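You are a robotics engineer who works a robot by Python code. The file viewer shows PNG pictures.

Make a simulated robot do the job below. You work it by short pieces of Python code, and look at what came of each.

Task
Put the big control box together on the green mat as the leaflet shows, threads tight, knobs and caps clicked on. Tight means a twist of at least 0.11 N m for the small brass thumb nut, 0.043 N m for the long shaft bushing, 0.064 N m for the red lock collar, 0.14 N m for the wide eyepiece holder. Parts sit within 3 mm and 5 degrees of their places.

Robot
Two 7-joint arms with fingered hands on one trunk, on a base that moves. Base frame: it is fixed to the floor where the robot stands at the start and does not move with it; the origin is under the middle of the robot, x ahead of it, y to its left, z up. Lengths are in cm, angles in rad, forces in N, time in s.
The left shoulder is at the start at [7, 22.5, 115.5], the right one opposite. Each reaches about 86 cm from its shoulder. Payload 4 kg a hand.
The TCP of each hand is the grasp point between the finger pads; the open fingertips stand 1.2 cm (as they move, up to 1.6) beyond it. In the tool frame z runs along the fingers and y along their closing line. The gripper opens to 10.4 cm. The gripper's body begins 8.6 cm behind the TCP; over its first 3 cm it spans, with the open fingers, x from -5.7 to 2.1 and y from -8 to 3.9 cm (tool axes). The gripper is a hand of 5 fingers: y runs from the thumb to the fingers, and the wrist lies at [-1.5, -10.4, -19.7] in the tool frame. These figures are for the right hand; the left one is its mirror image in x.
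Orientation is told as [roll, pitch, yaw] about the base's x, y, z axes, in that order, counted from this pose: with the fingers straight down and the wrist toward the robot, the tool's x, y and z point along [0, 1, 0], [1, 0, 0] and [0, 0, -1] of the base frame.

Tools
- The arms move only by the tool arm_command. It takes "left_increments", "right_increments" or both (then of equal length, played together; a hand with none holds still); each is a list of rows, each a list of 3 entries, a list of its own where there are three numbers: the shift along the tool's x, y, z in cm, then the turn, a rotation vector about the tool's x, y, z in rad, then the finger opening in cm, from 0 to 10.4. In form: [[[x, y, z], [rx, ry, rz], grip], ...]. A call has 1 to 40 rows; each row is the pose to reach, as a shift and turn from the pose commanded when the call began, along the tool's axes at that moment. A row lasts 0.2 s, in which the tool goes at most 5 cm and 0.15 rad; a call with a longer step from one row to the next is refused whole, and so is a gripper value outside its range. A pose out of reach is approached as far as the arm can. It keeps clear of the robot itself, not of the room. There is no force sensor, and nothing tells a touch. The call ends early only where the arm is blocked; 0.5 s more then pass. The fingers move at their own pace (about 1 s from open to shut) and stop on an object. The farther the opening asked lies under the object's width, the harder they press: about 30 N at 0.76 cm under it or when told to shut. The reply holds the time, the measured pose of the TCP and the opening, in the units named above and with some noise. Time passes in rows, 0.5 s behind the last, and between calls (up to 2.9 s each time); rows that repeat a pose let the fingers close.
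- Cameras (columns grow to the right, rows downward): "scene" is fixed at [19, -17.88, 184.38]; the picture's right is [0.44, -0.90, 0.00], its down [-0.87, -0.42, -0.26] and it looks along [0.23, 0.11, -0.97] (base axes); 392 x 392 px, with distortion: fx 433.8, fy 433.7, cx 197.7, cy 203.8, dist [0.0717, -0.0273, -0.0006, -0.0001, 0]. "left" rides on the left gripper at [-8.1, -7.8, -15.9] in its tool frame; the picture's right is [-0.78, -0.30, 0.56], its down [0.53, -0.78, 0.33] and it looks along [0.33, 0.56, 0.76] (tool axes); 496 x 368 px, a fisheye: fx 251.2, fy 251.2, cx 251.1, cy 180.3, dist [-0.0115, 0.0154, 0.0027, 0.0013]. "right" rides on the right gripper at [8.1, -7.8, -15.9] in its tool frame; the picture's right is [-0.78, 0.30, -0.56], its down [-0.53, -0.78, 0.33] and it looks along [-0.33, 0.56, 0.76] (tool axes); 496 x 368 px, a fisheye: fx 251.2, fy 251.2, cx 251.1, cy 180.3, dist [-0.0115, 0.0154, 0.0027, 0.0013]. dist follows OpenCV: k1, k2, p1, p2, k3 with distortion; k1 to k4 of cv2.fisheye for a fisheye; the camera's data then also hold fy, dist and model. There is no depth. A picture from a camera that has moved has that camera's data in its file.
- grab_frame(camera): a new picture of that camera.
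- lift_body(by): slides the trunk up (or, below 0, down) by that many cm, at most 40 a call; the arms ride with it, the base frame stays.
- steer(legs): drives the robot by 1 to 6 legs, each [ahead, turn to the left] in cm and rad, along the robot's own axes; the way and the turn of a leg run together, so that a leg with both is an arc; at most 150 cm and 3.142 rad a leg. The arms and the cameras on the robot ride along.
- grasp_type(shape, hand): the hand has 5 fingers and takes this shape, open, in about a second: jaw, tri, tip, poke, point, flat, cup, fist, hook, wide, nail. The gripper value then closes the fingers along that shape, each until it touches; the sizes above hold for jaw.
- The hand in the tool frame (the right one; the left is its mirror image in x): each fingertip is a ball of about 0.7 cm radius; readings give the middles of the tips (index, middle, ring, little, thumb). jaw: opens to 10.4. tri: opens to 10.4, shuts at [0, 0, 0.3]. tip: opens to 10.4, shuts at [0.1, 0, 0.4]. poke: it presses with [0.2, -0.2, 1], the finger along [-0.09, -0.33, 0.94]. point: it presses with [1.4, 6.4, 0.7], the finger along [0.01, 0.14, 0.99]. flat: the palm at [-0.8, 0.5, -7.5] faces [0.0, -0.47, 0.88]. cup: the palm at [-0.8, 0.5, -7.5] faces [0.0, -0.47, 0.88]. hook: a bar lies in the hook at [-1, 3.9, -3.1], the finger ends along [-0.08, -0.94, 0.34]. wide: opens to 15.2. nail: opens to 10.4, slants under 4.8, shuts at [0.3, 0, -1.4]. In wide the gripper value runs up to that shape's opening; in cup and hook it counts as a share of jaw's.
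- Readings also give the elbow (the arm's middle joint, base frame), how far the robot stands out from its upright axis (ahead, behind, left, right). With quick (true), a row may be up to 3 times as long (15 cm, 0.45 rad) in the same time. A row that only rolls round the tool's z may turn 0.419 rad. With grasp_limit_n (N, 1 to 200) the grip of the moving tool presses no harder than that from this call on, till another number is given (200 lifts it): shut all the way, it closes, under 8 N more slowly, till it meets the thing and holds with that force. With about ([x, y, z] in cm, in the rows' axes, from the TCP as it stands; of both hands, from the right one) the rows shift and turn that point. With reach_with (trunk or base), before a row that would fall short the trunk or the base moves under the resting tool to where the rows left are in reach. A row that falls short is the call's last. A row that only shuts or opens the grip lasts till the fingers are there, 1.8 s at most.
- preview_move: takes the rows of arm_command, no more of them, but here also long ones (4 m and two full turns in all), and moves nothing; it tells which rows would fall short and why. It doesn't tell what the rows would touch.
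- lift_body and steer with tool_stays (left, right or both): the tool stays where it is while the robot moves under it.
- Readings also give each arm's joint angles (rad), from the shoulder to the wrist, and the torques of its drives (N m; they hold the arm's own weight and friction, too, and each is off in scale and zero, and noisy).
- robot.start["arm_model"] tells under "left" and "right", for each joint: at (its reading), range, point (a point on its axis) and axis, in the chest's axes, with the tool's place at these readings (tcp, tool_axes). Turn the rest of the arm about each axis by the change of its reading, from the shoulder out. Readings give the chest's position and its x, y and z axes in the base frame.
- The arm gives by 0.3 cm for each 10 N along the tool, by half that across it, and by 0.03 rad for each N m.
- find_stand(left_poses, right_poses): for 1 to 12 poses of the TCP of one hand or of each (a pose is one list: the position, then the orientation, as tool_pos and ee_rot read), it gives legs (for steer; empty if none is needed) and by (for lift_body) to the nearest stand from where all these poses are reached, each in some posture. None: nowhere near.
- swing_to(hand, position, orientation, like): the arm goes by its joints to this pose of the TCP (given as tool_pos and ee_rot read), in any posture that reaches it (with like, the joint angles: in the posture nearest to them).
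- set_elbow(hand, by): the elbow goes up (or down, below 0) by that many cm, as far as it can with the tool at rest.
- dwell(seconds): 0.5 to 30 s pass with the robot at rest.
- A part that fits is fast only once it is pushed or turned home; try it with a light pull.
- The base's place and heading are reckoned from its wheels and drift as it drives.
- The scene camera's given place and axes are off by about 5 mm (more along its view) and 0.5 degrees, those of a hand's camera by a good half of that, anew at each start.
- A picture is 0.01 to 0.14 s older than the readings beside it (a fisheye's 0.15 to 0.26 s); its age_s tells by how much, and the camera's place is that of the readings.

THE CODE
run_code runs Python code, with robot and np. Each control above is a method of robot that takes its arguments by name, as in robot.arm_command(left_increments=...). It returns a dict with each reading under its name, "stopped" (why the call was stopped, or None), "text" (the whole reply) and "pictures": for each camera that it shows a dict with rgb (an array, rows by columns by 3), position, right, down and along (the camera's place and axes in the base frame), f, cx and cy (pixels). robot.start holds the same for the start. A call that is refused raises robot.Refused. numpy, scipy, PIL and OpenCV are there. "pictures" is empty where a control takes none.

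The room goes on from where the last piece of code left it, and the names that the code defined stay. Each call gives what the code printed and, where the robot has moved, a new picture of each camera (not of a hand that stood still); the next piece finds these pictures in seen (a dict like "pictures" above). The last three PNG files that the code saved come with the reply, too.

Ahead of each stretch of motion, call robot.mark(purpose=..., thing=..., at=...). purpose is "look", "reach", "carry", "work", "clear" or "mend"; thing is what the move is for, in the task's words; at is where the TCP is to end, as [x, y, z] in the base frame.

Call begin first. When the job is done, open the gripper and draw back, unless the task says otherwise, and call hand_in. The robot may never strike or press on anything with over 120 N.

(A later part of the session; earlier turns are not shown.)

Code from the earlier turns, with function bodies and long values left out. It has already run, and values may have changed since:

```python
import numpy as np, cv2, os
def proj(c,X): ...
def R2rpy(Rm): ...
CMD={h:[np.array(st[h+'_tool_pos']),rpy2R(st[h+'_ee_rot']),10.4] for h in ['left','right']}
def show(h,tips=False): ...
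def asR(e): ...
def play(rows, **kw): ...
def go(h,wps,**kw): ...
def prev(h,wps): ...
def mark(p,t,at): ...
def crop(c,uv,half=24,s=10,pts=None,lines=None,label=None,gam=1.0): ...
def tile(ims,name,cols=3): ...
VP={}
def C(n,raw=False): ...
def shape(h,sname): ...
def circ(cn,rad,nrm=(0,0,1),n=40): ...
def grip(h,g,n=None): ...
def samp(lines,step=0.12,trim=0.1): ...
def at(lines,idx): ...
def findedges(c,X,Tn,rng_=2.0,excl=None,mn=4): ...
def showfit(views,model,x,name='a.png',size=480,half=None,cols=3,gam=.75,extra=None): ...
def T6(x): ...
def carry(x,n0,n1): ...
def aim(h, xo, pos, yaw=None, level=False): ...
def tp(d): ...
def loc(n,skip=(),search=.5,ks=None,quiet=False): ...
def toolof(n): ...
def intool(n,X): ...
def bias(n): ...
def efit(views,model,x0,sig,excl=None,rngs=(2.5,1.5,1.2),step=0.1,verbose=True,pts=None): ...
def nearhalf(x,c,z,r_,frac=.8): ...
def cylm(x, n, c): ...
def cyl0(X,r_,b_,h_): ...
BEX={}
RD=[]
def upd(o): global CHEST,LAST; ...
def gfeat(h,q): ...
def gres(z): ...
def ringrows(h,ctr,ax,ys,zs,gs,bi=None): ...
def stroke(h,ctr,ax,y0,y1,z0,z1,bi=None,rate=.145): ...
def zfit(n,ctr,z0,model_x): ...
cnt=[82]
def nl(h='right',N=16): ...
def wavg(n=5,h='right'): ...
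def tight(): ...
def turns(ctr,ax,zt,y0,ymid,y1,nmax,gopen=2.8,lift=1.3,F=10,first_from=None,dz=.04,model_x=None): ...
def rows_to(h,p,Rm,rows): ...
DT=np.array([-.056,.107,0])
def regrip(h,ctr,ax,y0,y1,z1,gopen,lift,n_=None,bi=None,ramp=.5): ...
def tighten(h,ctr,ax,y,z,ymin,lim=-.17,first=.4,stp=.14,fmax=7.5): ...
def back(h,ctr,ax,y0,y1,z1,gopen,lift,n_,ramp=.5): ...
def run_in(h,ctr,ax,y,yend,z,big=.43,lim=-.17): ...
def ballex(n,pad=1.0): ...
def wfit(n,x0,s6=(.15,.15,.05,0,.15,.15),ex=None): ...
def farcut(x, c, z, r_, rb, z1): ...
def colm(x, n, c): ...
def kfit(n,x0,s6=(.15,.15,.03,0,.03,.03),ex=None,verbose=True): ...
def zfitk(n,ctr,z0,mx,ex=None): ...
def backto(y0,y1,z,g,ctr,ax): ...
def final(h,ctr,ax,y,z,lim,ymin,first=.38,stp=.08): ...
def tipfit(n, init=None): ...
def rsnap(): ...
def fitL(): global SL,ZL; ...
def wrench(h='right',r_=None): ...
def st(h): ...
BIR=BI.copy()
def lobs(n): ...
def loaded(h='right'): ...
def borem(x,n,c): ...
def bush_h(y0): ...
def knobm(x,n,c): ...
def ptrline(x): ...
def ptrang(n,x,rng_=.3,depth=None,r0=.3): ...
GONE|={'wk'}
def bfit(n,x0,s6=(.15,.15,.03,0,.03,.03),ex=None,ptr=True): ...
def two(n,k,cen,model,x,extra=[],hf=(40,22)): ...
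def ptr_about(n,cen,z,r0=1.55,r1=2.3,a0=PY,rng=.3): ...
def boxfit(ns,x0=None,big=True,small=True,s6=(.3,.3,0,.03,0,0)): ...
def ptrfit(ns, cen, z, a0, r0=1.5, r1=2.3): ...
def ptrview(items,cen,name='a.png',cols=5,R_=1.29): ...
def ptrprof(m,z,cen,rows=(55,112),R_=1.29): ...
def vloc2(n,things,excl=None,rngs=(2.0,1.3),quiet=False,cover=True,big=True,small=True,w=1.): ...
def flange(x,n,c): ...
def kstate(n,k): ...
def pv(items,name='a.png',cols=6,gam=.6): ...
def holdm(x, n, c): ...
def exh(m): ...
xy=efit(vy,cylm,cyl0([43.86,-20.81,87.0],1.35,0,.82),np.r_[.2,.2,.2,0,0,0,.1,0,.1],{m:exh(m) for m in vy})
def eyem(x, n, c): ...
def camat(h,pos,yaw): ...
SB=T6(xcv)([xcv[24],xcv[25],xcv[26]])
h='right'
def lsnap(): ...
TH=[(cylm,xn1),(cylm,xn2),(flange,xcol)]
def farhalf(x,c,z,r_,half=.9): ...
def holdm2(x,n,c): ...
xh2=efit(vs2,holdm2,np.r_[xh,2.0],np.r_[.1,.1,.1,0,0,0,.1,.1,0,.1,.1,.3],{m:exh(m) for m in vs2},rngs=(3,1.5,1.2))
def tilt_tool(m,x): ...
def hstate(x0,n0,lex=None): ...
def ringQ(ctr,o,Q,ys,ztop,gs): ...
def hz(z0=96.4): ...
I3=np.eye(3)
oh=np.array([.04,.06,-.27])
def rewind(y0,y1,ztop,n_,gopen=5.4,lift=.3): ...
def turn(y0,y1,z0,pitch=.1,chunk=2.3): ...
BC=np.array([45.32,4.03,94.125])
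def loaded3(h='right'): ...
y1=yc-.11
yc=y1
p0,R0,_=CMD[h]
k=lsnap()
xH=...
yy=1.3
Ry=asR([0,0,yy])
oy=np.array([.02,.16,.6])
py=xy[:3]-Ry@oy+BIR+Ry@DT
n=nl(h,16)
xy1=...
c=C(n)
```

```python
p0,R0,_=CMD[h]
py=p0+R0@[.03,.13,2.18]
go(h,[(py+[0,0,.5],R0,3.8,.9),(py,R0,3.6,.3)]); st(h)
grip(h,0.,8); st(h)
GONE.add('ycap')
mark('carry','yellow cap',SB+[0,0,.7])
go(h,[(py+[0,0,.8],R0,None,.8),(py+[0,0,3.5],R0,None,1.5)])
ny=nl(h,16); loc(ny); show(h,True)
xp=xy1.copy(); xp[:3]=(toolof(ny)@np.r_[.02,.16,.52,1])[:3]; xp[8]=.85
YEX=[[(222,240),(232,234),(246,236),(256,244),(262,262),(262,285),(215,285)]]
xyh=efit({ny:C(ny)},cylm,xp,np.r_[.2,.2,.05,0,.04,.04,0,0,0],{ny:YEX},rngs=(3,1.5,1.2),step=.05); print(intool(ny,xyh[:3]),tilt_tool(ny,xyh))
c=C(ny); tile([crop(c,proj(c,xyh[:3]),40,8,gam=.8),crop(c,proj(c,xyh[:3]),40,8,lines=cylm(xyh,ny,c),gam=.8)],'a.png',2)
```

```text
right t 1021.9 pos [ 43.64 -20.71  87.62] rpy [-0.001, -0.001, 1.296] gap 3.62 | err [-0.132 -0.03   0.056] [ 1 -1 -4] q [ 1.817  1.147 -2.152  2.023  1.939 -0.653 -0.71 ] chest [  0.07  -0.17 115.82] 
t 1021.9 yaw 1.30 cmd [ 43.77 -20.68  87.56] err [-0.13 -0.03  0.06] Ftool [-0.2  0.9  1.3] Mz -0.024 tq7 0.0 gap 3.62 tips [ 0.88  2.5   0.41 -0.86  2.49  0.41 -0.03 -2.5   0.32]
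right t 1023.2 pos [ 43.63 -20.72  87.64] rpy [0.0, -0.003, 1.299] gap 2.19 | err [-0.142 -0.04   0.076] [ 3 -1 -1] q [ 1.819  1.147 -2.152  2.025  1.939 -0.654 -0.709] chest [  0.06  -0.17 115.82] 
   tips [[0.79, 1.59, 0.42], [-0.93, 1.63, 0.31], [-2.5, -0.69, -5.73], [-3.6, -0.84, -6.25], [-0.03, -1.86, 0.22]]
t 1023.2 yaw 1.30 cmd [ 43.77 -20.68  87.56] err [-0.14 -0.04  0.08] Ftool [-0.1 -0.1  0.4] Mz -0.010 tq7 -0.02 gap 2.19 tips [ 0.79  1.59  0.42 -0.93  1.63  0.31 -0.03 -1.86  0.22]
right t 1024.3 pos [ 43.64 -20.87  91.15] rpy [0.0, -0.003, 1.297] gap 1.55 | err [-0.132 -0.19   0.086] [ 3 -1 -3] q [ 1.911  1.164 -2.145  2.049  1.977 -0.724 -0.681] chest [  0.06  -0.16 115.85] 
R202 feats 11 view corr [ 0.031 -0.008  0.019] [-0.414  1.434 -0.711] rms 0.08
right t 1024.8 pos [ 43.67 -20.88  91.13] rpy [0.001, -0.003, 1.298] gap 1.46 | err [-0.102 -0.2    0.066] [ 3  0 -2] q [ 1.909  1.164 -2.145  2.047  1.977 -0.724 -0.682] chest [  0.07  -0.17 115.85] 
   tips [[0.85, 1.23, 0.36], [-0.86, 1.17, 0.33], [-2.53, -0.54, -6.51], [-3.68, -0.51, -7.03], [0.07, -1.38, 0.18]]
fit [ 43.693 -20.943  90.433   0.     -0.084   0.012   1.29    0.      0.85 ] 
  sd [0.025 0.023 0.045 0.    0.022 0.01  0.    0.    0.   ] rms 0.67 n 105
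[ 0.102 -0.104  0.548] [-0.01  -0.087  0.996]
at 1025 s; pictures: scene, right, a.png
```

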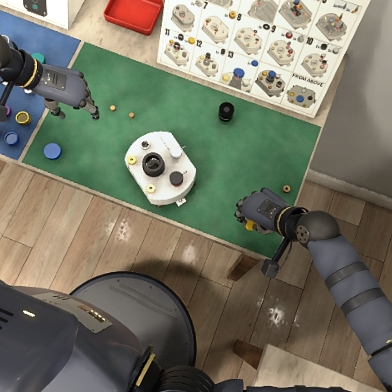

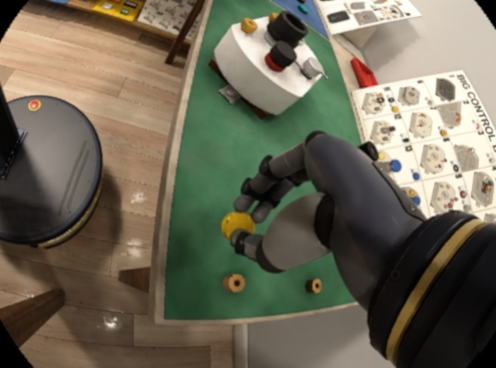

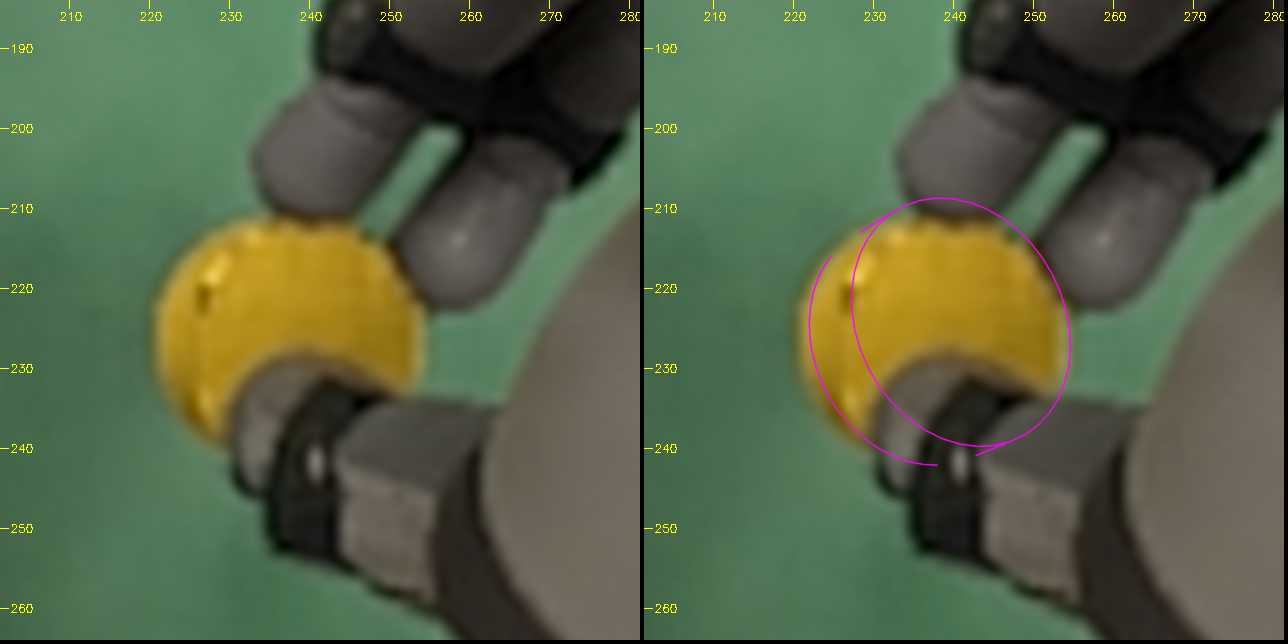

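```python
YEX=[[(229,240),(231,232),(238,226),(248,227),(255,232),(264,234),(264,285),(215,285)]]
c=C(ny); res_=[]
for zt in (.6,.9,1.2,1.5):
  for tl in (-.4,0,.4):
    xp=xy1.copy(); xp[:3]=(toolof(ny)@np.r_[.02,-.1,zt,1])[:3]; xp[8]=.85; xp[3]=1.3; xp[5]=tl; xp[6]=1.32
    x=efit({ny:c},cylm,xp,np.r_[.3,.3,.3,0,.2,.2,0,0,0],{ny:YEX},rngs=(4,2,1.2),step=.05,verbose=False)
    L=cylm(x,ny,c); X,Tn=at(L,samp(L,.05)); e,nn,ok,gm=findedges(c,X,Tn,1.2,YEX); r_=np.abs(((proj(c,X)-e)*nn).sum(1))
    res_.append((-(ok&(r_<.5)).sum(),x)); print(zt,tl,intool(ny,x[:3]),tilt_tool(ny,x),(ok&(r_<.5)).sum())
res_.sort(key=lambda a:a[0])
tile([crop(c,proj(c,x[:3]),28,10,lines=cylm(x,ny,c),gam=.8) for _,x in res_[:3]],'a.png',3)
```

```text
0.6 -0.4 [-0.126 -0.264  0.988] [0.129 0.301 0.945] 108
0.6 0 [ 0.073 -0.287  0.606] [-0.021 -0.006  1.   ] 95
0.6 0.4 [ 0.122 -0.115  0.714] [-0.195 -0.227  0.954] 92
0.9 -0.4 [ 0.147 -0.279  1.003] [-0.307  0.39   0.868] 121
0.9 0 [-0.073  0.039  1.38 ] [-0.227  0.15   0.962] 92
0.9 0.4 [ 0.206 -0.053  0.836] [-0.439 -0.306  0.845] 95
1.2 -0.4 [ 0.1   -0.224  1.124] [-0.307  0.386  0.87 ] 128
1.2 0 [ 0.126 -0.255  1.048] [-0.301  0.363  0.882] 134
1.2 0.4 [ 0.207 -0.041  0.845] [-0.441 -0.321  0.838] 98
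1.5 -0.4 [ 0.064 -0.175  1.231] [-0.302  0.382  0.873] 129
1.5 0 [ 0.054 -0.16   1.252] [-0.307  0.351  0.885] 129
1.5 0.4 [0.141 0.011 1.215] [-0.566 -0.152  0.81 ] 100
at 1025 s; pictures: a.png
```

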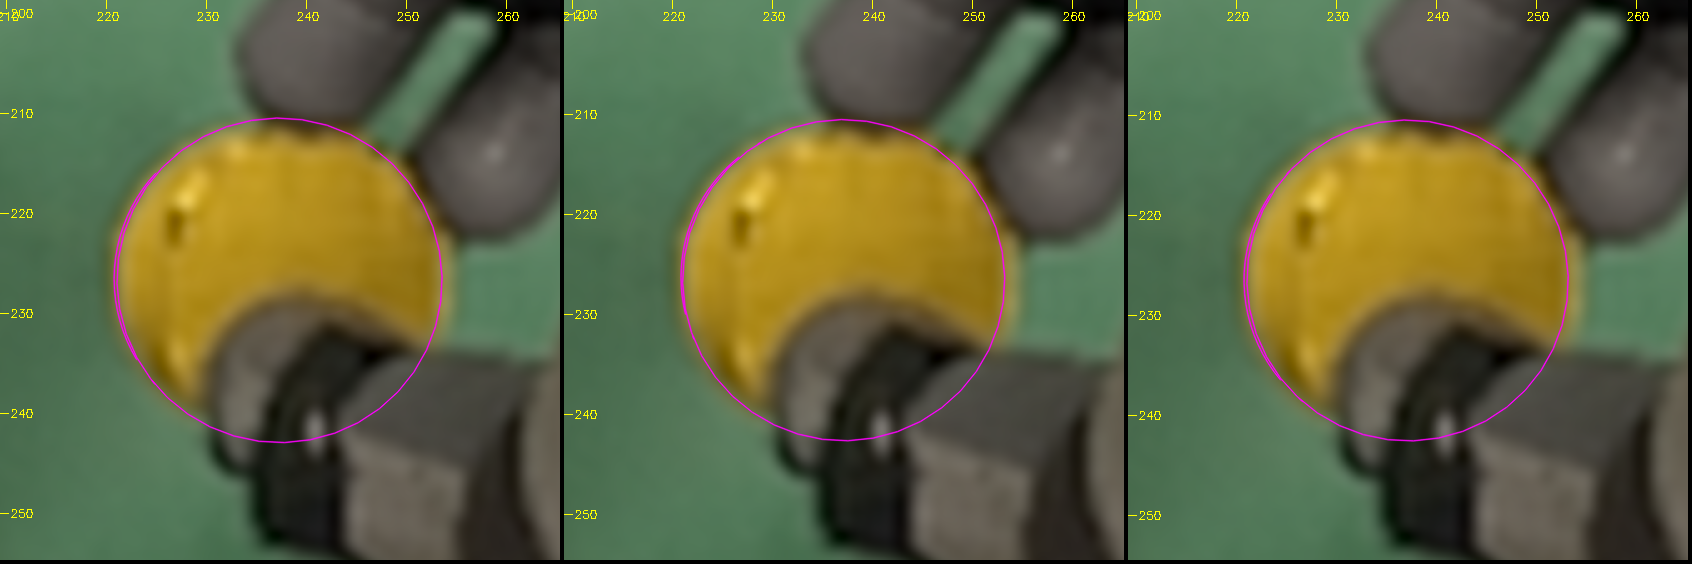

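```python
p0,R0,_=CMD[h]
mark('mend','yellow cap',np.r_[p0[:2],88.3])
go(h,[(np.r_[p0[:2],88.9],R0,0.,1.1),(np.r_[p0[:2],88.3],R0,0.,.3),(None,None,2.0),(None,None,2.8),(None,None,3.6),(np.r_[p0[:2],89.7],R0,4.0,.8)])
n=nl(h,16); loc(n); print('bias',bias(n))
c=C(n); tile([crop(c,proj(c,xy1[:3]),50,8,lines=cylm(xy1,n,c),gam=.8)],'a.png',2)
for r_ in RD:
    if r_.get('right_shape')=='nail' and r_['right_tool_pos'][2]<93: print(r_['time_s'],r_['right_tool_pos'],r_['right_ee_rot'],r_['right_finger_gap'],np.array(r_['right_fingertips'])[[0,4]].ravel(),np.round(wrench('right',r_)[2],1))
```

```text
right t 1027.8 pos [ 43.62 -20.75  89.71] rpy [0.001, -0.002, 1.295] gap 3.91 | err [-0.152 -0.07   0.01 ] [ 2  0 -5] q [ 1.864  1.161 -2.136  2.04   1.957 -0.7   -0.689] chest [  0.06  -0.17 115.85] 
R203 feats 13 view corr [0.03  0.016 0.038] [-1.98   0.695  1.325] rms 0.09
bias [-0.088  0.222  0.034]
536.2 [56.85, -10.94, 88.5] [0.003, -0.004, 0.998] 3.08 [ 0.36  2.15 -1.44  0.22 -2.27 -1.63] 0.0
536.7 [56.83, -10.93, 88.55] [0.003, -0.004, 0.998] 3.14 [ 0.23  2.31 -1.43  0.26 -2.41 -1.49] 0.1
537.8 [56.83, -10.77, 86.07] [0.003, -0.004, 0.998] 3.14 [ 0.21  2.31 -1.26  0.26 -2.41 -1.49] -1.7
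538.3 [56.84, -10.54, 85.9] [0.003, -0.004, 0.998] 3.14 [ 0.21  2.31 -1.26  0.26 -2.41 -1.49] -1.2
538.9 [56.94, -10.56, 85.73] [0.003, -0.004, 0.998] 3.14 [ 0.21  2.31 -1.26  0.26 -2.41 -1.49] -1.2
539.4 [56.83, -10.69, 85.57] [0.003, -0.006, 0.998] 3.18 [ 0.24  2.31 -1.44  0.26 -2.41 -1.49] -1.6
539.9 [56.85, -10.68, 85.52] [0.001, -0.007, 0.995] 3.2 [ 0.24  2.31 -1.44  0.26 -2.41 -1.49] -4.7
540.4 [56.9, -10.7, 85.49] [0.002, -0.006, 0.996] 3.22 [ 0.24  2.31 -1.44  0.26 -2.41 -1.49] -3.6
541.1 [57.08, -10.47, 85.54] [0.004, -0.008, 0.998] 2.36 [ 0.29  1.69 -1.37  0.18 -1.92 -1.51] -3.7
541.6 [56.92, -10.59, 85.43] [0.004, -0.008, 0.998] 1.7 [ 0.24  1.5  -1.45  0.25 -1.76 -1.49] -4.8
542.9 [56.83, -10.63, 88.49] [0.002, -0.002, 0.998] 1.49 [ 0.26  1.42 -1.29  0.23 -1.66 -1.41] 1.3
543.4 [56.88, -10.57, 88.45] [0.002, -0.002, 0.998] 1.49 [ 0.26  1.42 -1.29  0.23 -1.66 -1.41] 1.0
547.5 [50.71, 0.94, 92.82] [0.002, -0.002, 0.998] 1.49 [ 0.26  1.42 -1.29  0.23 -1.66 -1.41] -1.6
548.0 [50.71, 0.95, 92.81] [0.002, -0.002, 0.998] 1.51 [ 0.25  1.41 -1.3   0.25 -1.69 -1.39] -0.2
549.5 [50.7, 1.03, 91.89] [0.002, -0.004, 0.998] 1.52 [ 0.25  1.41 -1.3   0.25 -1.69 -1.39] -2.6
550.1 [50.69, 1.04, 91.89] [0.002, -0.002, 0.998] 1.52 [ 0.25  1.41 -1.3   0.25 -1.69 -1.39] -1.2
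556.3 [43.16, -14.28, 87.32] [0.001, 0.004, 2.396] 3.15 [ 0.19  2.32 -1.24  0.22 -2.42 -1.52] -0.1
556.8 [43.18, -14.26, 87.32] [0.001, 0.004, 2.396] 3.15 [ 0.19  2.32 -1.24  0.22 -2.42 -1.52] -0.9
558.0 [43.0, -14.17, 85.59] [-0.001, 0.002, 2.396] 3.2 [ 0.22  2.32 -1.41  0.22 -2.42 -1.52] -4.2
559.3 [43.05, -14.17, 85.56] [-0.001, 0.002, 2.396] 1.71 [ 0.27  1.56 -1.42  0.33 -1.72 -1.49] -4.1
559.8 [43.05, -14.16, 85.62] [-0.001, 0.002, 2.396] 1.59 [ 0.27  1.56 -1.42  0.33 -1.72 -1.49] -5.3
561.3 [43.1, -14.26, 89.35] [-0.001, 0.002, 2.396] 1.54 [ 0.22  1.52 -1.25  0.33 -1.72 -1.49] -0.2
561.8 [43.09, -14.24, 89.35] [0.001, 0.002, 2.396] 1.54 [ 0.22  1.52 -1.25  0.33 -1.72 -1.49] -0.8
565.6 [44.64, -1.38, 92.78] [0.003, 0.0, -3.083] 1.54 [ 0.22  1.52 -1.25  0.33 -1.72 -1.49] -0.8
566.1 [44.63, -1.37, 92.79] [0.003, 0.0, -3.081] 1.54 [ 0.22  1.52 -1.25  0.33 -1.72 -1.49] 0.1
567.5 [44.59, -1.59, 92.43] [0.002, 0.0, -3.083] 1.54 [ 0.22  1.52 -1.25  0.33 -1.72 -1.49] -0.7
568.0 [44.59, -1.59, 92.43] [0.003, 0.0, -3.081] 1.54 [ 0.22  1.52 -1.25  0.33 -1.72 -1.49] 0.0
569.1 [44.59, -1.58, 91.78] [0.003, 0.002, -3.083] 1.54 [ 0.22  1.52 -1.25  0.33 -1.72 -1.49] -0.0
at 1028 s; pictures: scene, right, a.png
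```

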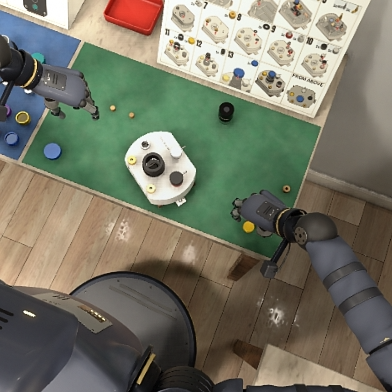

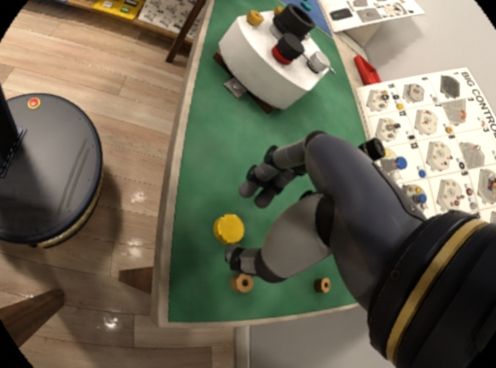

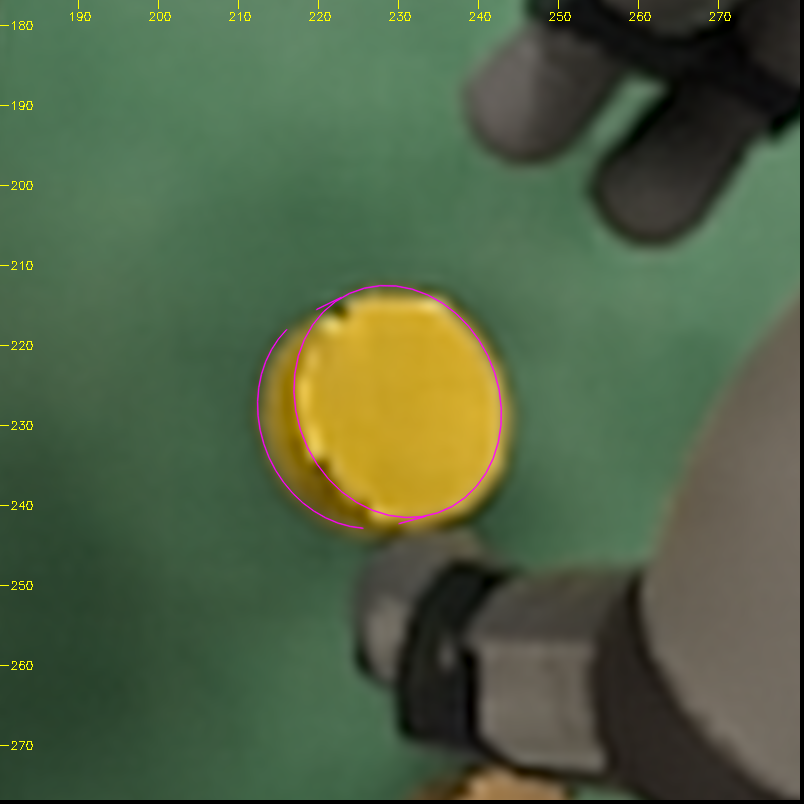

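```python
xy1=efit({n:C(n)},cylm,xy1,np.r_[.2,.2,.02,0,0,0,0,0,0],{n:[[(215,243),(262,243),(262,290),(215,290)]]},rngs=(3,1.5,1.2),step=.05); o_=intool(n,xy1[:3]); print(o_)
p0,R0,_=CMD[h]
py=p0+R0@[o_[0]-.27,o_[1]+.0,0]; py[2]=85.85
mark('mend','yellow cap',py)
shape(h,'nail')
go(h,[(np.r_[py[:2],88.6],R0,4.0,.6),(np.r_[py[:2],87.2],R0,3.8,.7)])
n=nl(h,16); loc(n); print('bias',bias(n)); show(h,True)
xy1=efit({n:C(n)},cylm,xy1,np.r_[.2,.2,.02,0,0,0,0,0,0],{n:[[(215,243),(262,243),(262,290),(215,290)]]},rngs=(3,1.5,1.2),step=.05); o_=intool(n,xy1[:3]); print(o_)
c=C(n); tile([crop(c,proj(c,xy1[:3]),50,8,lines=cylm(xy1,n,c),gam=.8)],'a.png',2)
```

```text
fit [ 43.937 -20.833  87.004   0.      0.      0.      1.29    0.      0.903] 
  sd [0.01  0.007 0.019 0.    0.    0.    0.    0.    0.   ] rms 0.55 n 225
[-0.054  0.082  2.662]
right t 1029.2 pos [ 43.62 -20.73  89.69] rpy [0.001, -0.001, 1.297] gap 9.08 | err [-0.152 -0.05  -0.01 ] [ 1  1 -3] q [ 1.864  1.161 -2.136  2.04   1.957 -0.7   -0.689] chest [  0.07  -0.17 115.85] 
   tips [[0.1, 5.83, 0.25], [-0.91, -0.25, -4.49], [-2.52, -0.68, -5.48], [-3.64, -0.84, -6.26], [-0.01, -5.72, 0.22]]
right t 1030.7 pos [ 44.08 -20.76  87.2 ] rpy [-0.001, -0.001, 1.297] gap 4.07 | err [-0.025 -0.072  0.   ] [ 1 -1 -3] q [ 1.798  1.138 -2.142  2.009  1.939 -0.649 -0.717] chest [  0.08  -0.17 115.85] 
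R204 feats 12 view corr [0.023 0.009 0.015] [-1.047  1.24   0.706] rms 0.08
bias [-0.036  0.111  0.005]
right t 1031.2 pos [ 44.1  -20.76  87.18] rpy [0.0, -0.001, 1.3] gap 3.73 | err [-0.005 -0.072 -0.02 ] [1 0 0] q [ 1.796  1.136 -2.142  2.009  1.939 -0.649 -0.717] chest [  0.07  -0.17 115.85] 
   tips [[0.19, 2.53, -1.42], [-0.98, -0.31, -4.74], [-2.49, -0.69, -5.53], [-3.64, -0.79, -6.25], [0.15, -2.58, -1.6]]
fit [ 43.915 -20.77   87.012   0.      0.      0.      1.29    0.      0.903] 
  sd [0.011 0.008 0.018 0.    0.    0.    0.    0.    0.   ] rms 0.59 n 226
[ 0.225 -0.035  0.183]
at 1031 s; pictures: scene, right, a.png
```

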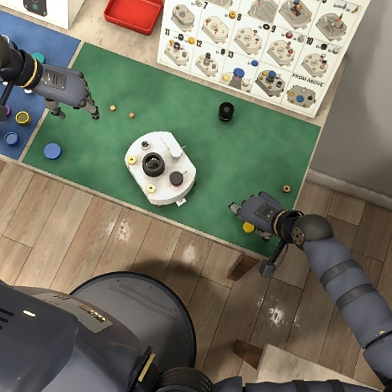

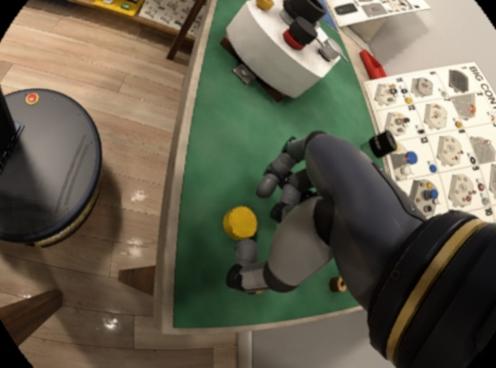

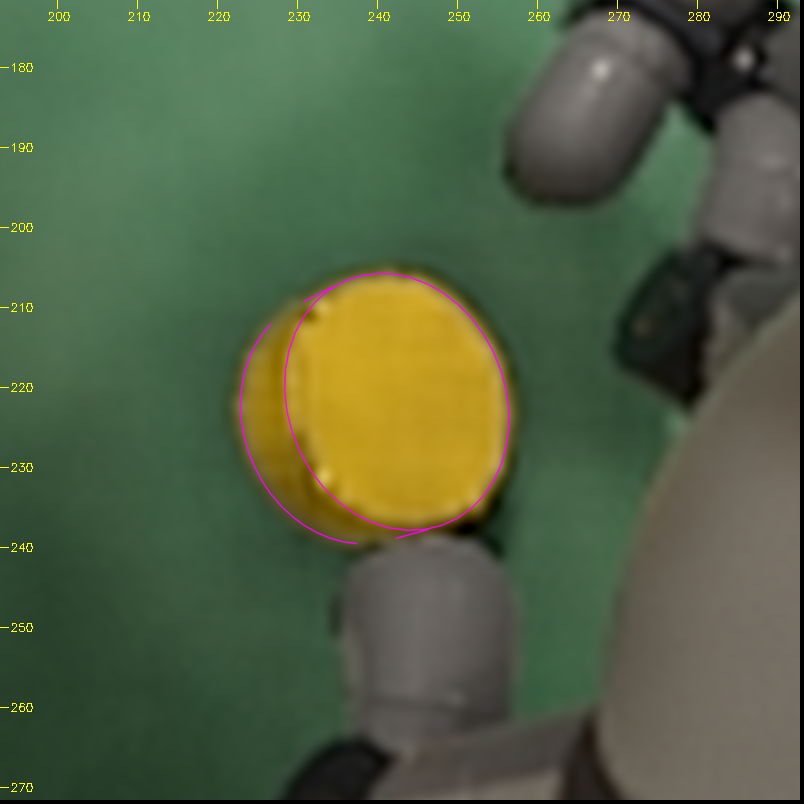

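```python
p0,R0,_=CMD[h]
py=np.r_[p0[:2],85.72]
go(h,[(py+[0,0,.4],R0,None,.6),(py,R0,None,.2)]); st(h)
grip(h,0.,5); st(h)
mark('carry','yellow cap',SB+[0,0,-1.1])
go(h,[(py+[0,0,1.6],R0,None,.8)]); st(h)
ny=nl(h,16); loc(ny); st(h)
xp=xy1.copy(); xp[:3]=(toolof(ny)@np.r_[.23,-.05,-1.28,1])[:3]; xp[8]=.88
YEX=[[(243,232),(268,232),(268,285),(235,285)]]
xyh=efit({ny:C(ny)},cylm,xp,np.r_[.2,.2,.05,0,.06,.06,0,0,0],{ny:YEX},rngs=(3,1.5,1.2),step=.05); print(intool(ny,xyh[:3]),tilt_tool(ny,xyh))
c=C(ny); tile([crop(c,proj(c,xyh[:3]),40,8,gam=.8),crop(c,proj(c,xyh[:3]),40,8,lines=cylm(xyh,ny,c),gam=.8)],'a.png',2)
```

```text
right t 1032.1 pos [ 43.93 -20.69  85.63] rpy [0.0, 0.001, 1.3] gap 3.8 | err [-0.175 -0.002 -0.09 ] [-1  0  0] q [ 1.772  1.119 -2.168  1.991  1.937 -0.606 -0.738] chest [ -0.01   0.03 115.89] 
t 1032.1 yaw 1.30 cmd [ 44.11 -20.69  85.72] err [-0.18 -0.   -0.09] Ftool [0.1 0.5 1.1] Mz -0.082 tq7 0.04 gap 3.8 tips [ 0.28  2.66 -1.4   0.16 -2.78 -1.41]
right t 1033.4 pos [ 43.9  -20.68  85.66] rpy [0.0, -0.001, 1.3] gap 2.14 | err [-0.205  0.008 -0.06 ] [1 0 0] q [ 1.772  1.119 -2.168  1.993  1.937 -0.606 -0.738] chest [ -0.02   0.03 115.9 ] 
   tips [[0.26, 1.83, -1.43], [-0.97, -0.36, -4.93], [-2.47, -0.72, -5.72], [-3.62, -0.75, -6.36], [0.19, -1.86, -1.44]]
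t 1033.4 yaw 1.30 cmd [ 44.11 -20.69  85.72] err [-0.21  0.01 -0.06] Ftool [ 0.4 -0.2  0.8] Mz -0.048 tq7 0.02 gap 2.14 tips [ 0.26  1.83 -1.43  0.19 -1.86 -1.44]
right t 1034.3 pos [ 44.05 -20.76  87.41] rpy [0.0, -0.004, 1.298] gap 1.95 | err [-0.055 -0.072  0.09 ] [ 4 -1 -2] q [ 1.801  1.134 -2.15   2.009  1.943 -0.644 -0.719] chest [ -0.01   0.03 115.89] 
t 1034.3 yaw 1.30 cmd [ 44.11 -20.69  87.32] err [-0.06 -0.07  0.09] Ftool [-0.2  0.7  1.3] Mz 0.050 tq7 -0.06 gap 1.95 tips [ 0.3   1.71 -1.24  0.19 -1.86 -1.44]
R205 feats 12 view corr [-0.009 -0.007  0.045] [ 0.445 -2.117  0.442] rms 0.1
t 1034.8 yaw 1.30 cmd [ 44.11 -20.69  87.32] err [-0.07 -0.07  0.06] Ftool [0.1 0.6 0.8] Mz 0.048 tq7 -0.05 gap 1.95 tips [ 0.3   1.71 -1.24  0.19 -1.86 -1.44]
fit [ 43.906 -20.779  88.647   0.     -0.065  -0.028   1.29    0.      0.88 ] 
  sd [0.021 0.015 0.035 0.    0.014 0.009 0.    0.    0.   ] rms 0.51 n 182
[ 0.306  0.044 -1.275] [-0.044 -0.055  0.998]
at 1035 s; pictures: scene, right, a.png
```

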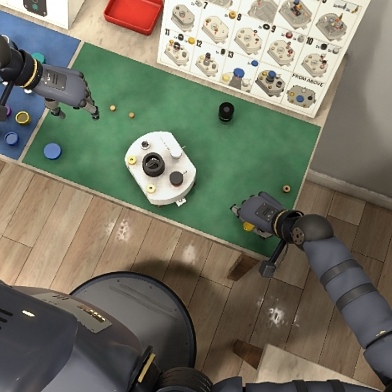

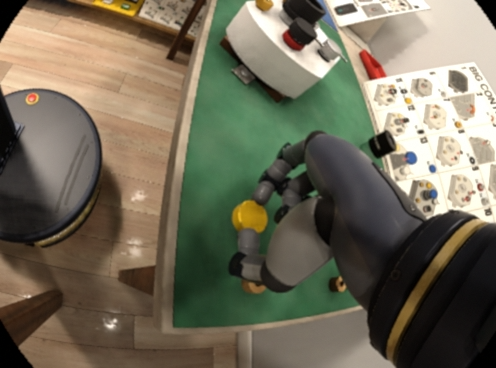

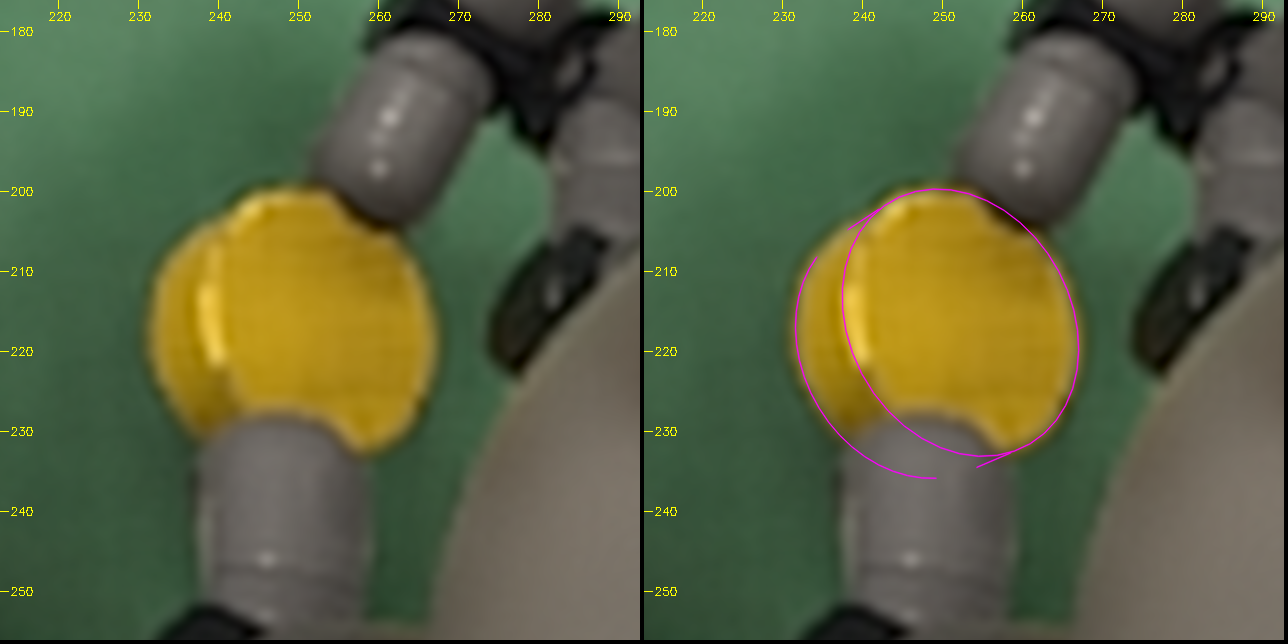

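```python
p0,R0,_=CMD[h]
oy=intool(ny,xyh[:3]); yy=2.2; Ry=asR([0,0,yy])
pt=np.r_[SB[:2],94.6]-Ry@oy+BIR+Ry@DT; print(pt)
wps=[([45,-19,92],[0,0,1.35],None,1.6),([48.5,-11,97],[0,0,1.6],None,2.6),([50.6,2,97.6],[0,0,2.05],None,3.),(pt+[.2,-.5,2.6],Ry,None,2.2),(pt,Ry,None,.9)]
if prev(h,wps):
    go(h,wps)
    n=nl(h,16); loc(n)
    NEX=[[(228,200),(250,170),(300,150),(300,300),(222,295),(228,235)]]
    TH2=TH[:2]+[(holdm,xH)]
    vloc2(n,TH2,NEX,big=False,small=False); print('bias',bias(n)); st(h)
    k=lsnap(); loc(k); vloc2(k,TH[:1],[[(200,0),(295,0),(295,135),(200,135)]],big=False,small=False)
    xp=carry(xyh,ny,n); print(xp[:6])
    x_=efit({n:C(n)},cylm,xp,np.r_[.1,.1,.05,0,.04,.04,0,0,0],{n:YEX},rngs=(2,1.5,1.2),step=.05); print('top',x_[:3]-SB,'bottom',T6(x_)([0,0,-.86])-SB,intool(n,x_[:3]),tilt_tool(n,x_))
    sl=[(circ(SB,1.05),1),(circ(SB,.76),1),(circ(SB-[0,0,.78],1.05),1)]
    two(n,k,SB+[0,0,.8],cylm,x_,sl,hf=(40,26))
```

```text
[49.43   8.685 93.285]
preview right every row is in reach
right t 1039.0 pos [49.39  8.67 93.29] rpy [-0.003, 0.005, 2.197] gap 1.95 | err [-0.04  -0.015  0.005] [-2 -5 -3] q [ 1.644  0.126 -1.787  1.208  2.342 -1.176 -1.318] chest [  0.    -0.   115.93] 
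R206 no feats
R206 vloc2 210 705 0 [-0.028  0.064 -0.037] [4.098 0.971 3.21 ] rms 0.37
bias [-0.16   0.257  0.018]
t 1039.5 yaw 2.20 cmd [49.43  8.68 93.29] err [-0.06 -0.02  0.01] Ftool [ 0.2 -0.5 -0.6] Mz -0.007 tq7 -0.01 gap 1.95 tips [ 0.3   1.71 -1.24  0.19 -1.86 -1.44]
L206l feats 13 view corr [-0.001  0.019 -0.018] [-0.204 -1.174  0.226] rms 0.17
L206l vloc2 198 96 13 [-0.01   0.096 -0.109] [ 0.348 -0.221  0.792] rms 0.34
[49.316  8.281 94.542  0.9   -0.064 -0.03 ]
fit [49.348  8.301 94.447  0.9   -0.062 -0.001  1.29   0.     0.88 ] 
  sd [0.007 0.028 0.039 0.    0.013 0.008 0.    0.    0.   ] rms 0.67 n 186
top [ 0.039 -0.059  1.523] bottom [ 0.081 -0.092  0.665] [ 0.268  0.041 -1.179] [-0.017 -0.061  0.998]
at 1039 s; pictures: scene, right, a.png
```

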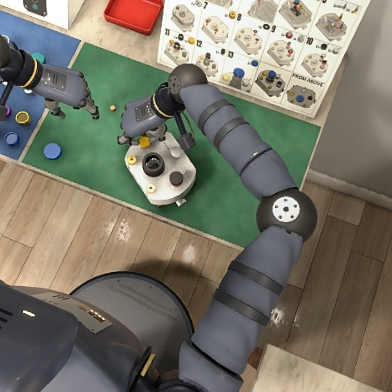

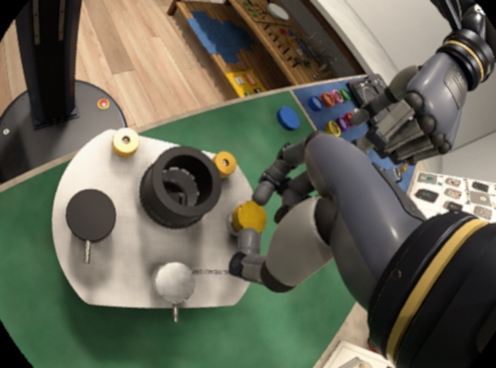

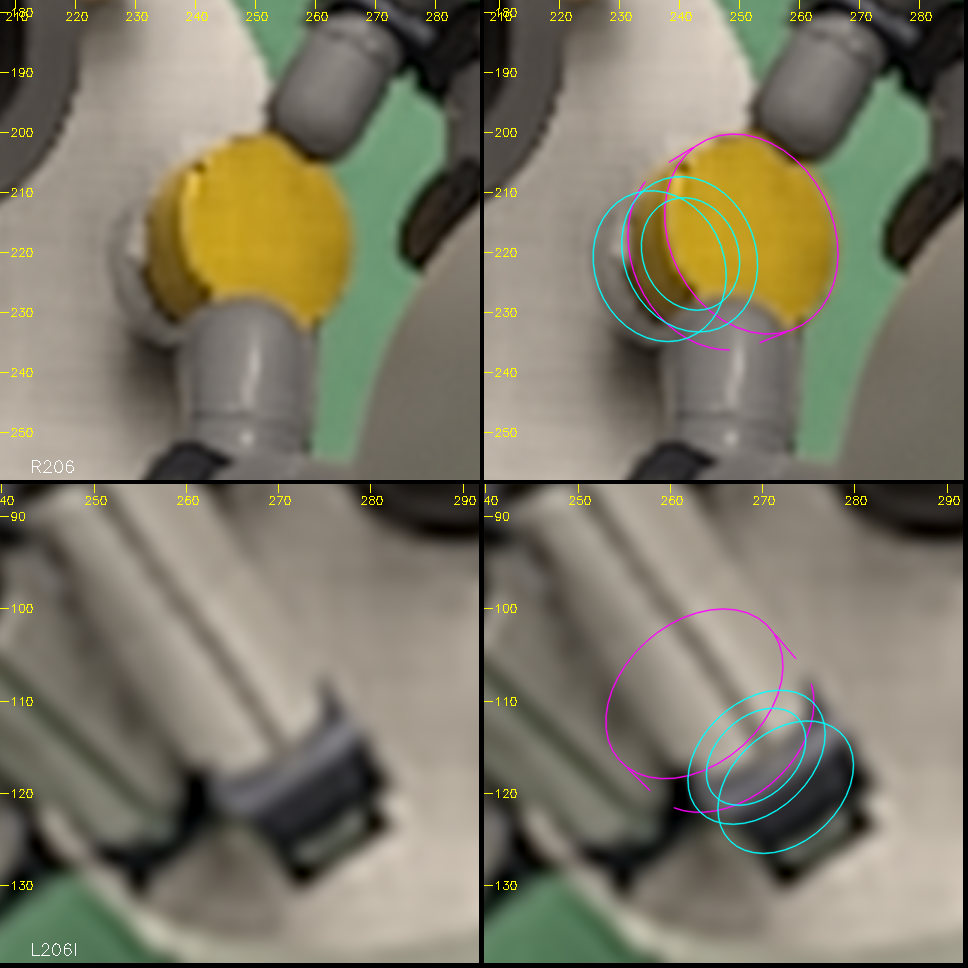

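```python
xo=x_.copy(); xo[:6]=[49.335,8.29,94.49,.9,-.06,-.015]
pt,Rt=aim(h,xo,np.r_[SB[:2],93.92],None,True); print(pt-CMD[h][0],R2rpy(Rt))
xy2,ny2=xo.copy(),n
go(h,[(pt+[0,0,.3],Rt,None),(pt,Rt,None,.2)])
def ystate(n0):
    m=nl(h,16); VP[m]=VP[n0].copy(); vloc2(m,TH2,NEX,big=False,small=False); print('bias',bias(m)); st(h)
    xp=carry(xy2,ny2,m); print('carried',xp[:3]-SB,xp[4:6])
    x=efit({m:C(m)},cylm,xp,np.r_[.1,.1,.05,0,.04,.04,0,0,0],{m:YEX},rngs=(2,1.5,1.2),step=.05,verbose=False); print('top',x[:3]-SB,'bottom',T6(x)([0,0,-.86])-SB,x[4:6],intool(m,x[:3]))
    c=C(m); tile([crop(c,proj(c,x[:3]),36,8,gam=.8),crop(c,proj(c,x[:3]),36,8,lines=cylm(x,m,c)+sl,gam=.8)],'a.png',2); return x,m
x_,n=ystate(n)
```

```text
[-0.093  0.101 -0.563] [ 0.031 -0.054  2.199]
right t 1040.3 pos [49.23  8.78 92.71] rpy [0.03, -0.053, 2.196] gap 2.0 | err [-0.107 -0.006 -0.012] [ 0 -1 -3] q [ 1.6    0.119 -1.763  1.152  2.374 -1.218 -1.351] chest [ -0.04   0.01 115.94] 
R207 vloc2 205 702 0 [0.05  0.05  0.036] [4.633 1.054 3.532] rms 0.34
bias [-0.2    0.254 -0.004]
t 1040.8 yaw 2.20 cmd [49.34  8.79 92.72] err [-0.1  -0.03 -0.02] Ftool [ 0.1 -1.1  0.9] Mz -0.055 tq7 0.0 gap 2.03 tips [ 0.29  1.72 -1.44  0.19 -1.86 -1.44]
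carried [ 0.046 -0.001  1.034] [ 0.005 -0.   ]
top [0.035 0.086 0.918] bottom [0.04  0.097 0.058] [ 0.004 -0.013] [ 0.239  0.11  -1.104]
at 1041 s; pictures: scene, right, a.png
```

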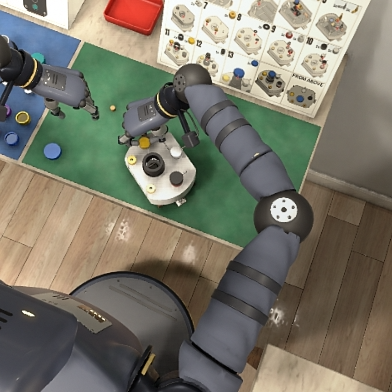

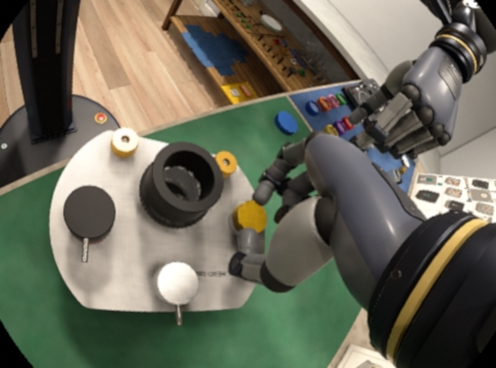

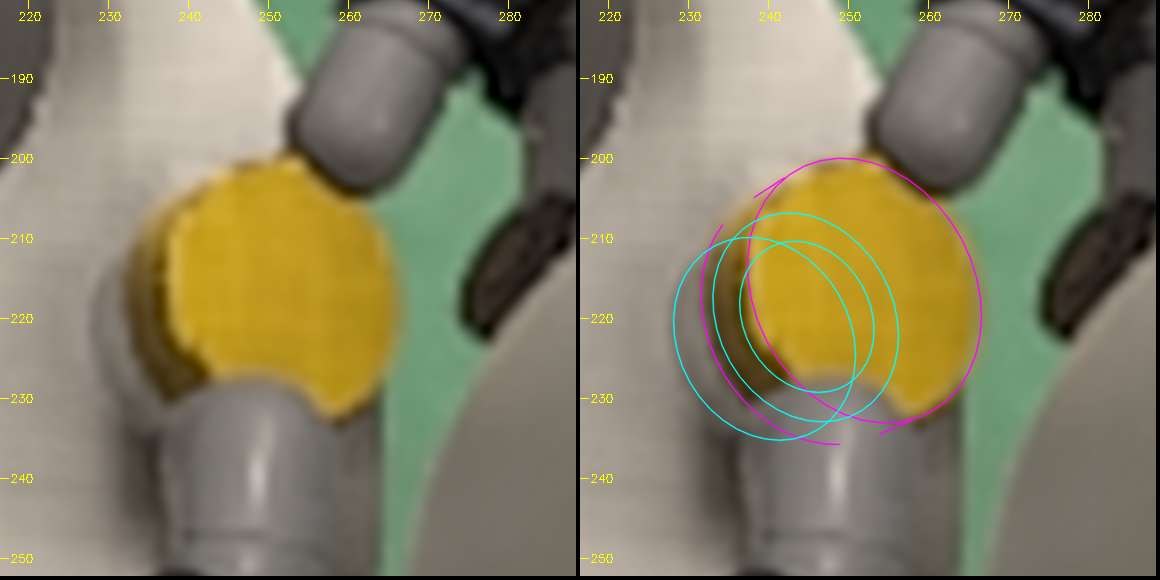

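```python
p0,R0,_=CMD[h]
mark('work','yellow cap',p0+[0,0,-.9])
go(h,[(p0+[-.03,-.03,-.42],R0,None,.11)]); st(h); wavg(2,h)
x_,n=ystate(n)
```

```text
right t 1041.8 pos [49.3   8.67 92.55] rpy [0.029, -0.052, 2.194] gap 2.11 | err [-0.007 -0.086  0.248] [-1 -2 -5] q [ 1.595  0.119 -1.763  1.15   2.368 -1.215 -1.351] chest [ -0.05  -0.02 115.94] 
t 1041.8 yaw 2.20 cmd [49.31  8.76 92.3 ] err [-0.01 -0.09  0.25] Ftool [-0.2  0.1  5.1] Mz 0.050 tq7 -0.1 gap 2.11 tips [ 0.29  1.72 -1.44  0.19 -1.86 -1.44]
W [-0.393  0.455 -4.647 -0.001  0.004  0.003] sd [0.086 0.059 0.164 0.001 0.001 0.013]
R208 vloc2 164 360 0 [-0.038  0.115  0.03 ] [-1.083  4.412 -2.227] rms 0.49
bias [-0.2    0.212 -0.23 ]
t 1043.3 yaw 2.20 cmd [49.31  8.76 92.3 ] err [-0.01 -0.09  0.25] Ftool [-0.4  0.2  4.7] Mz 0.005 tq7 -0.08 gap 2.11 tips [ 0.29  1.72 -1.44  0.19 -1.86 -1.44]
carried [0.003 0.013 0.838] [-0.005 -0.005]
top [-0.05   0.2    0.783] bottom [ 0.014  0.168 -0.074] [-0.081 -0.017] [ 0.217  0.218 -1.16 ]
at 1043 s; pictures: scene, a.png
```

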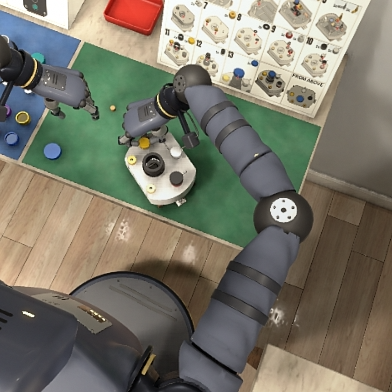

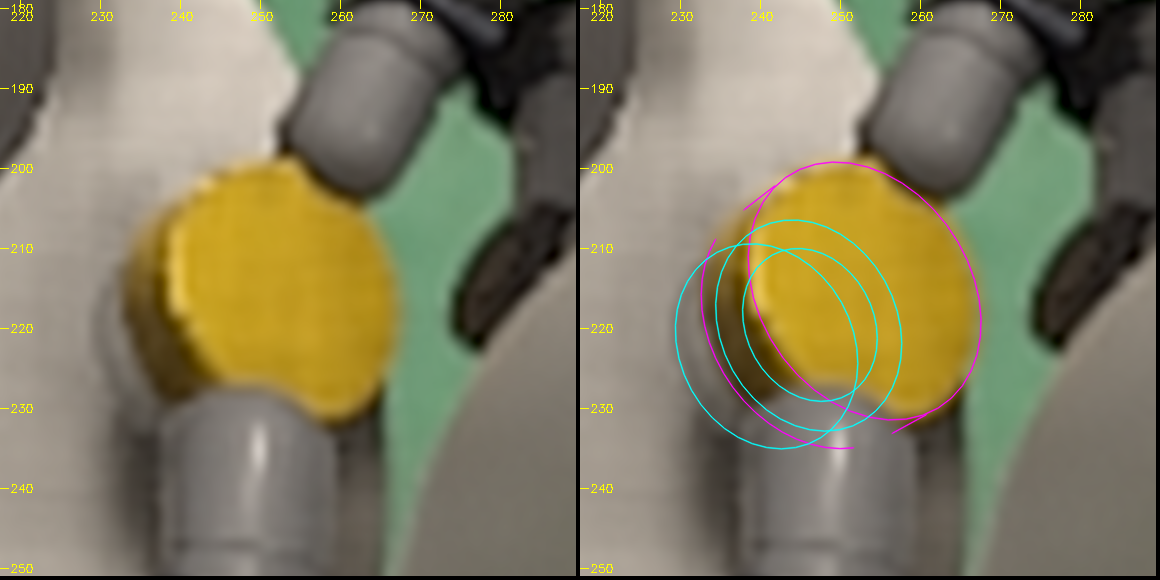

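```python
def ktop(x,n,c): return [T6(x)(circ((0,0,0),x[6]))]
for m in('R206','R207','R208'):
    VP[m]=np.zeros(6); vloc2(m,TH2,NEX,big=False,small=False,rngs=(4,3,2,1.3))
def bossm(x,n,c): return [T6(x)(circ((0,0,0),x[7])),T6(x)(circ((0,0,0),x[6])),nearhalf(x,c,-x[8],x[6])]
vsb={m:C(m) for m in['L178','L179','L186','R189','R190','R193','R195','R200']}
xsb=efit(vsb,bossm,cyl0(SB,1.05,.76,.79),np.r_[.1,.1,.1,0,0,0,.05,.05,.05],{m:exh(m) for m in vsb},step=.05)
showfit(vsb,bossm,xsb,'b.png',330,cols=4)
ims=[]
for m in('R206','R207','R208'):
    c=C(m); xb_=efit({m:c},lambda x,n,c:[nearhalf(x,c,-x[8],x[6],.75)],xsb,np.r_[.1,.1,0,0,0,0,0,0,0],{m:[[(233,229),(268,229),(268,285),(233,285)]]},step=.03,verbose=False)
    for zt in (1.55,) if m=='R206' else (.88,1.04):
        xp=carry(xy2,ny2,m); xp[2]=SB[2]+zt; xp[6]=1.31
        x=efit({m:c},cylm,xp,np.r_[.2,.2,0,0,.04,.04,.03,0,0],{m:YEX},rngs=(2,1.5,1.2),step=.05,verbose=False); print(m,zt,'boss',xb_[:2]-xsb[:2],'top',x[:2]-xsb[:2],'bottom',T6(x)([0,0,-.86])[:2]-xsb[:2],x[4:7],intool(m,x[:3]))
    ims.append(crop(c,proj(c,x[:3]),28,10,lines=cylm(x,m,c)+[(l_,1) for l_ in bossm(xsb,m,c)],gam=.8))
tile(ims,'a.png',3)
```

```text
R206 vloc2 210 705 0 [-0.029  0.063 -0.037] [4.055 0.966 3.257] rms 0.37
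R207 vloc2 205 705 0 [0.049 0.049 0.035] [4.572 1.168 3.591] rms 0.35
R208 vloc2 205 704 0 [0.001 0.255 0.04 ] [3.023 2.567 3.925] rms 0.37
fit [49.343  8.373 92.879  0.     0.     0.     1.066  0.769  0.739] 
  sd [0.002 0.002 0.004 0.    0.    0.    0.002 0.002 0.008] rms 0.64 n 1915
R206 1.55 boss [-0.011 -0.058] top [-0.023 -0.1  ] bottom [ 0.02  -0.107] [-0.044 -0.025  1.258] [ 0.307  0.035 -1.207]
R207 0.88 boss [-0.017 -0.071] top [-0.005  0.089] bottom [-0.003  0.121] [ 0.021 -0.03   1.269] [ 0.234  0.125 -1.063]
R207 1.04 boss [-0.017 -0.071] top [-0.01  -0.035] bottom [-0.01   0.002] [ 0.027 -0.034  1.254] [ 0.316  0.036 -1.226]
R208 0.88 boss [-0.022 -0.063] top [-0.045  0.05 ] bottom [0.01  0.033] [-0.062 -0.025  1.255] [ 0.302  0.132 -1.306]
R208 1.04 boss [-0.022 -0.063] top [-0.05  -0.075] bottom [ 0.001 -0.09 ] [-0.057 -0.024  1.244] [ 0.384  0.043 -1.469]
at 1043 s; pictures: b.png, a.png
```

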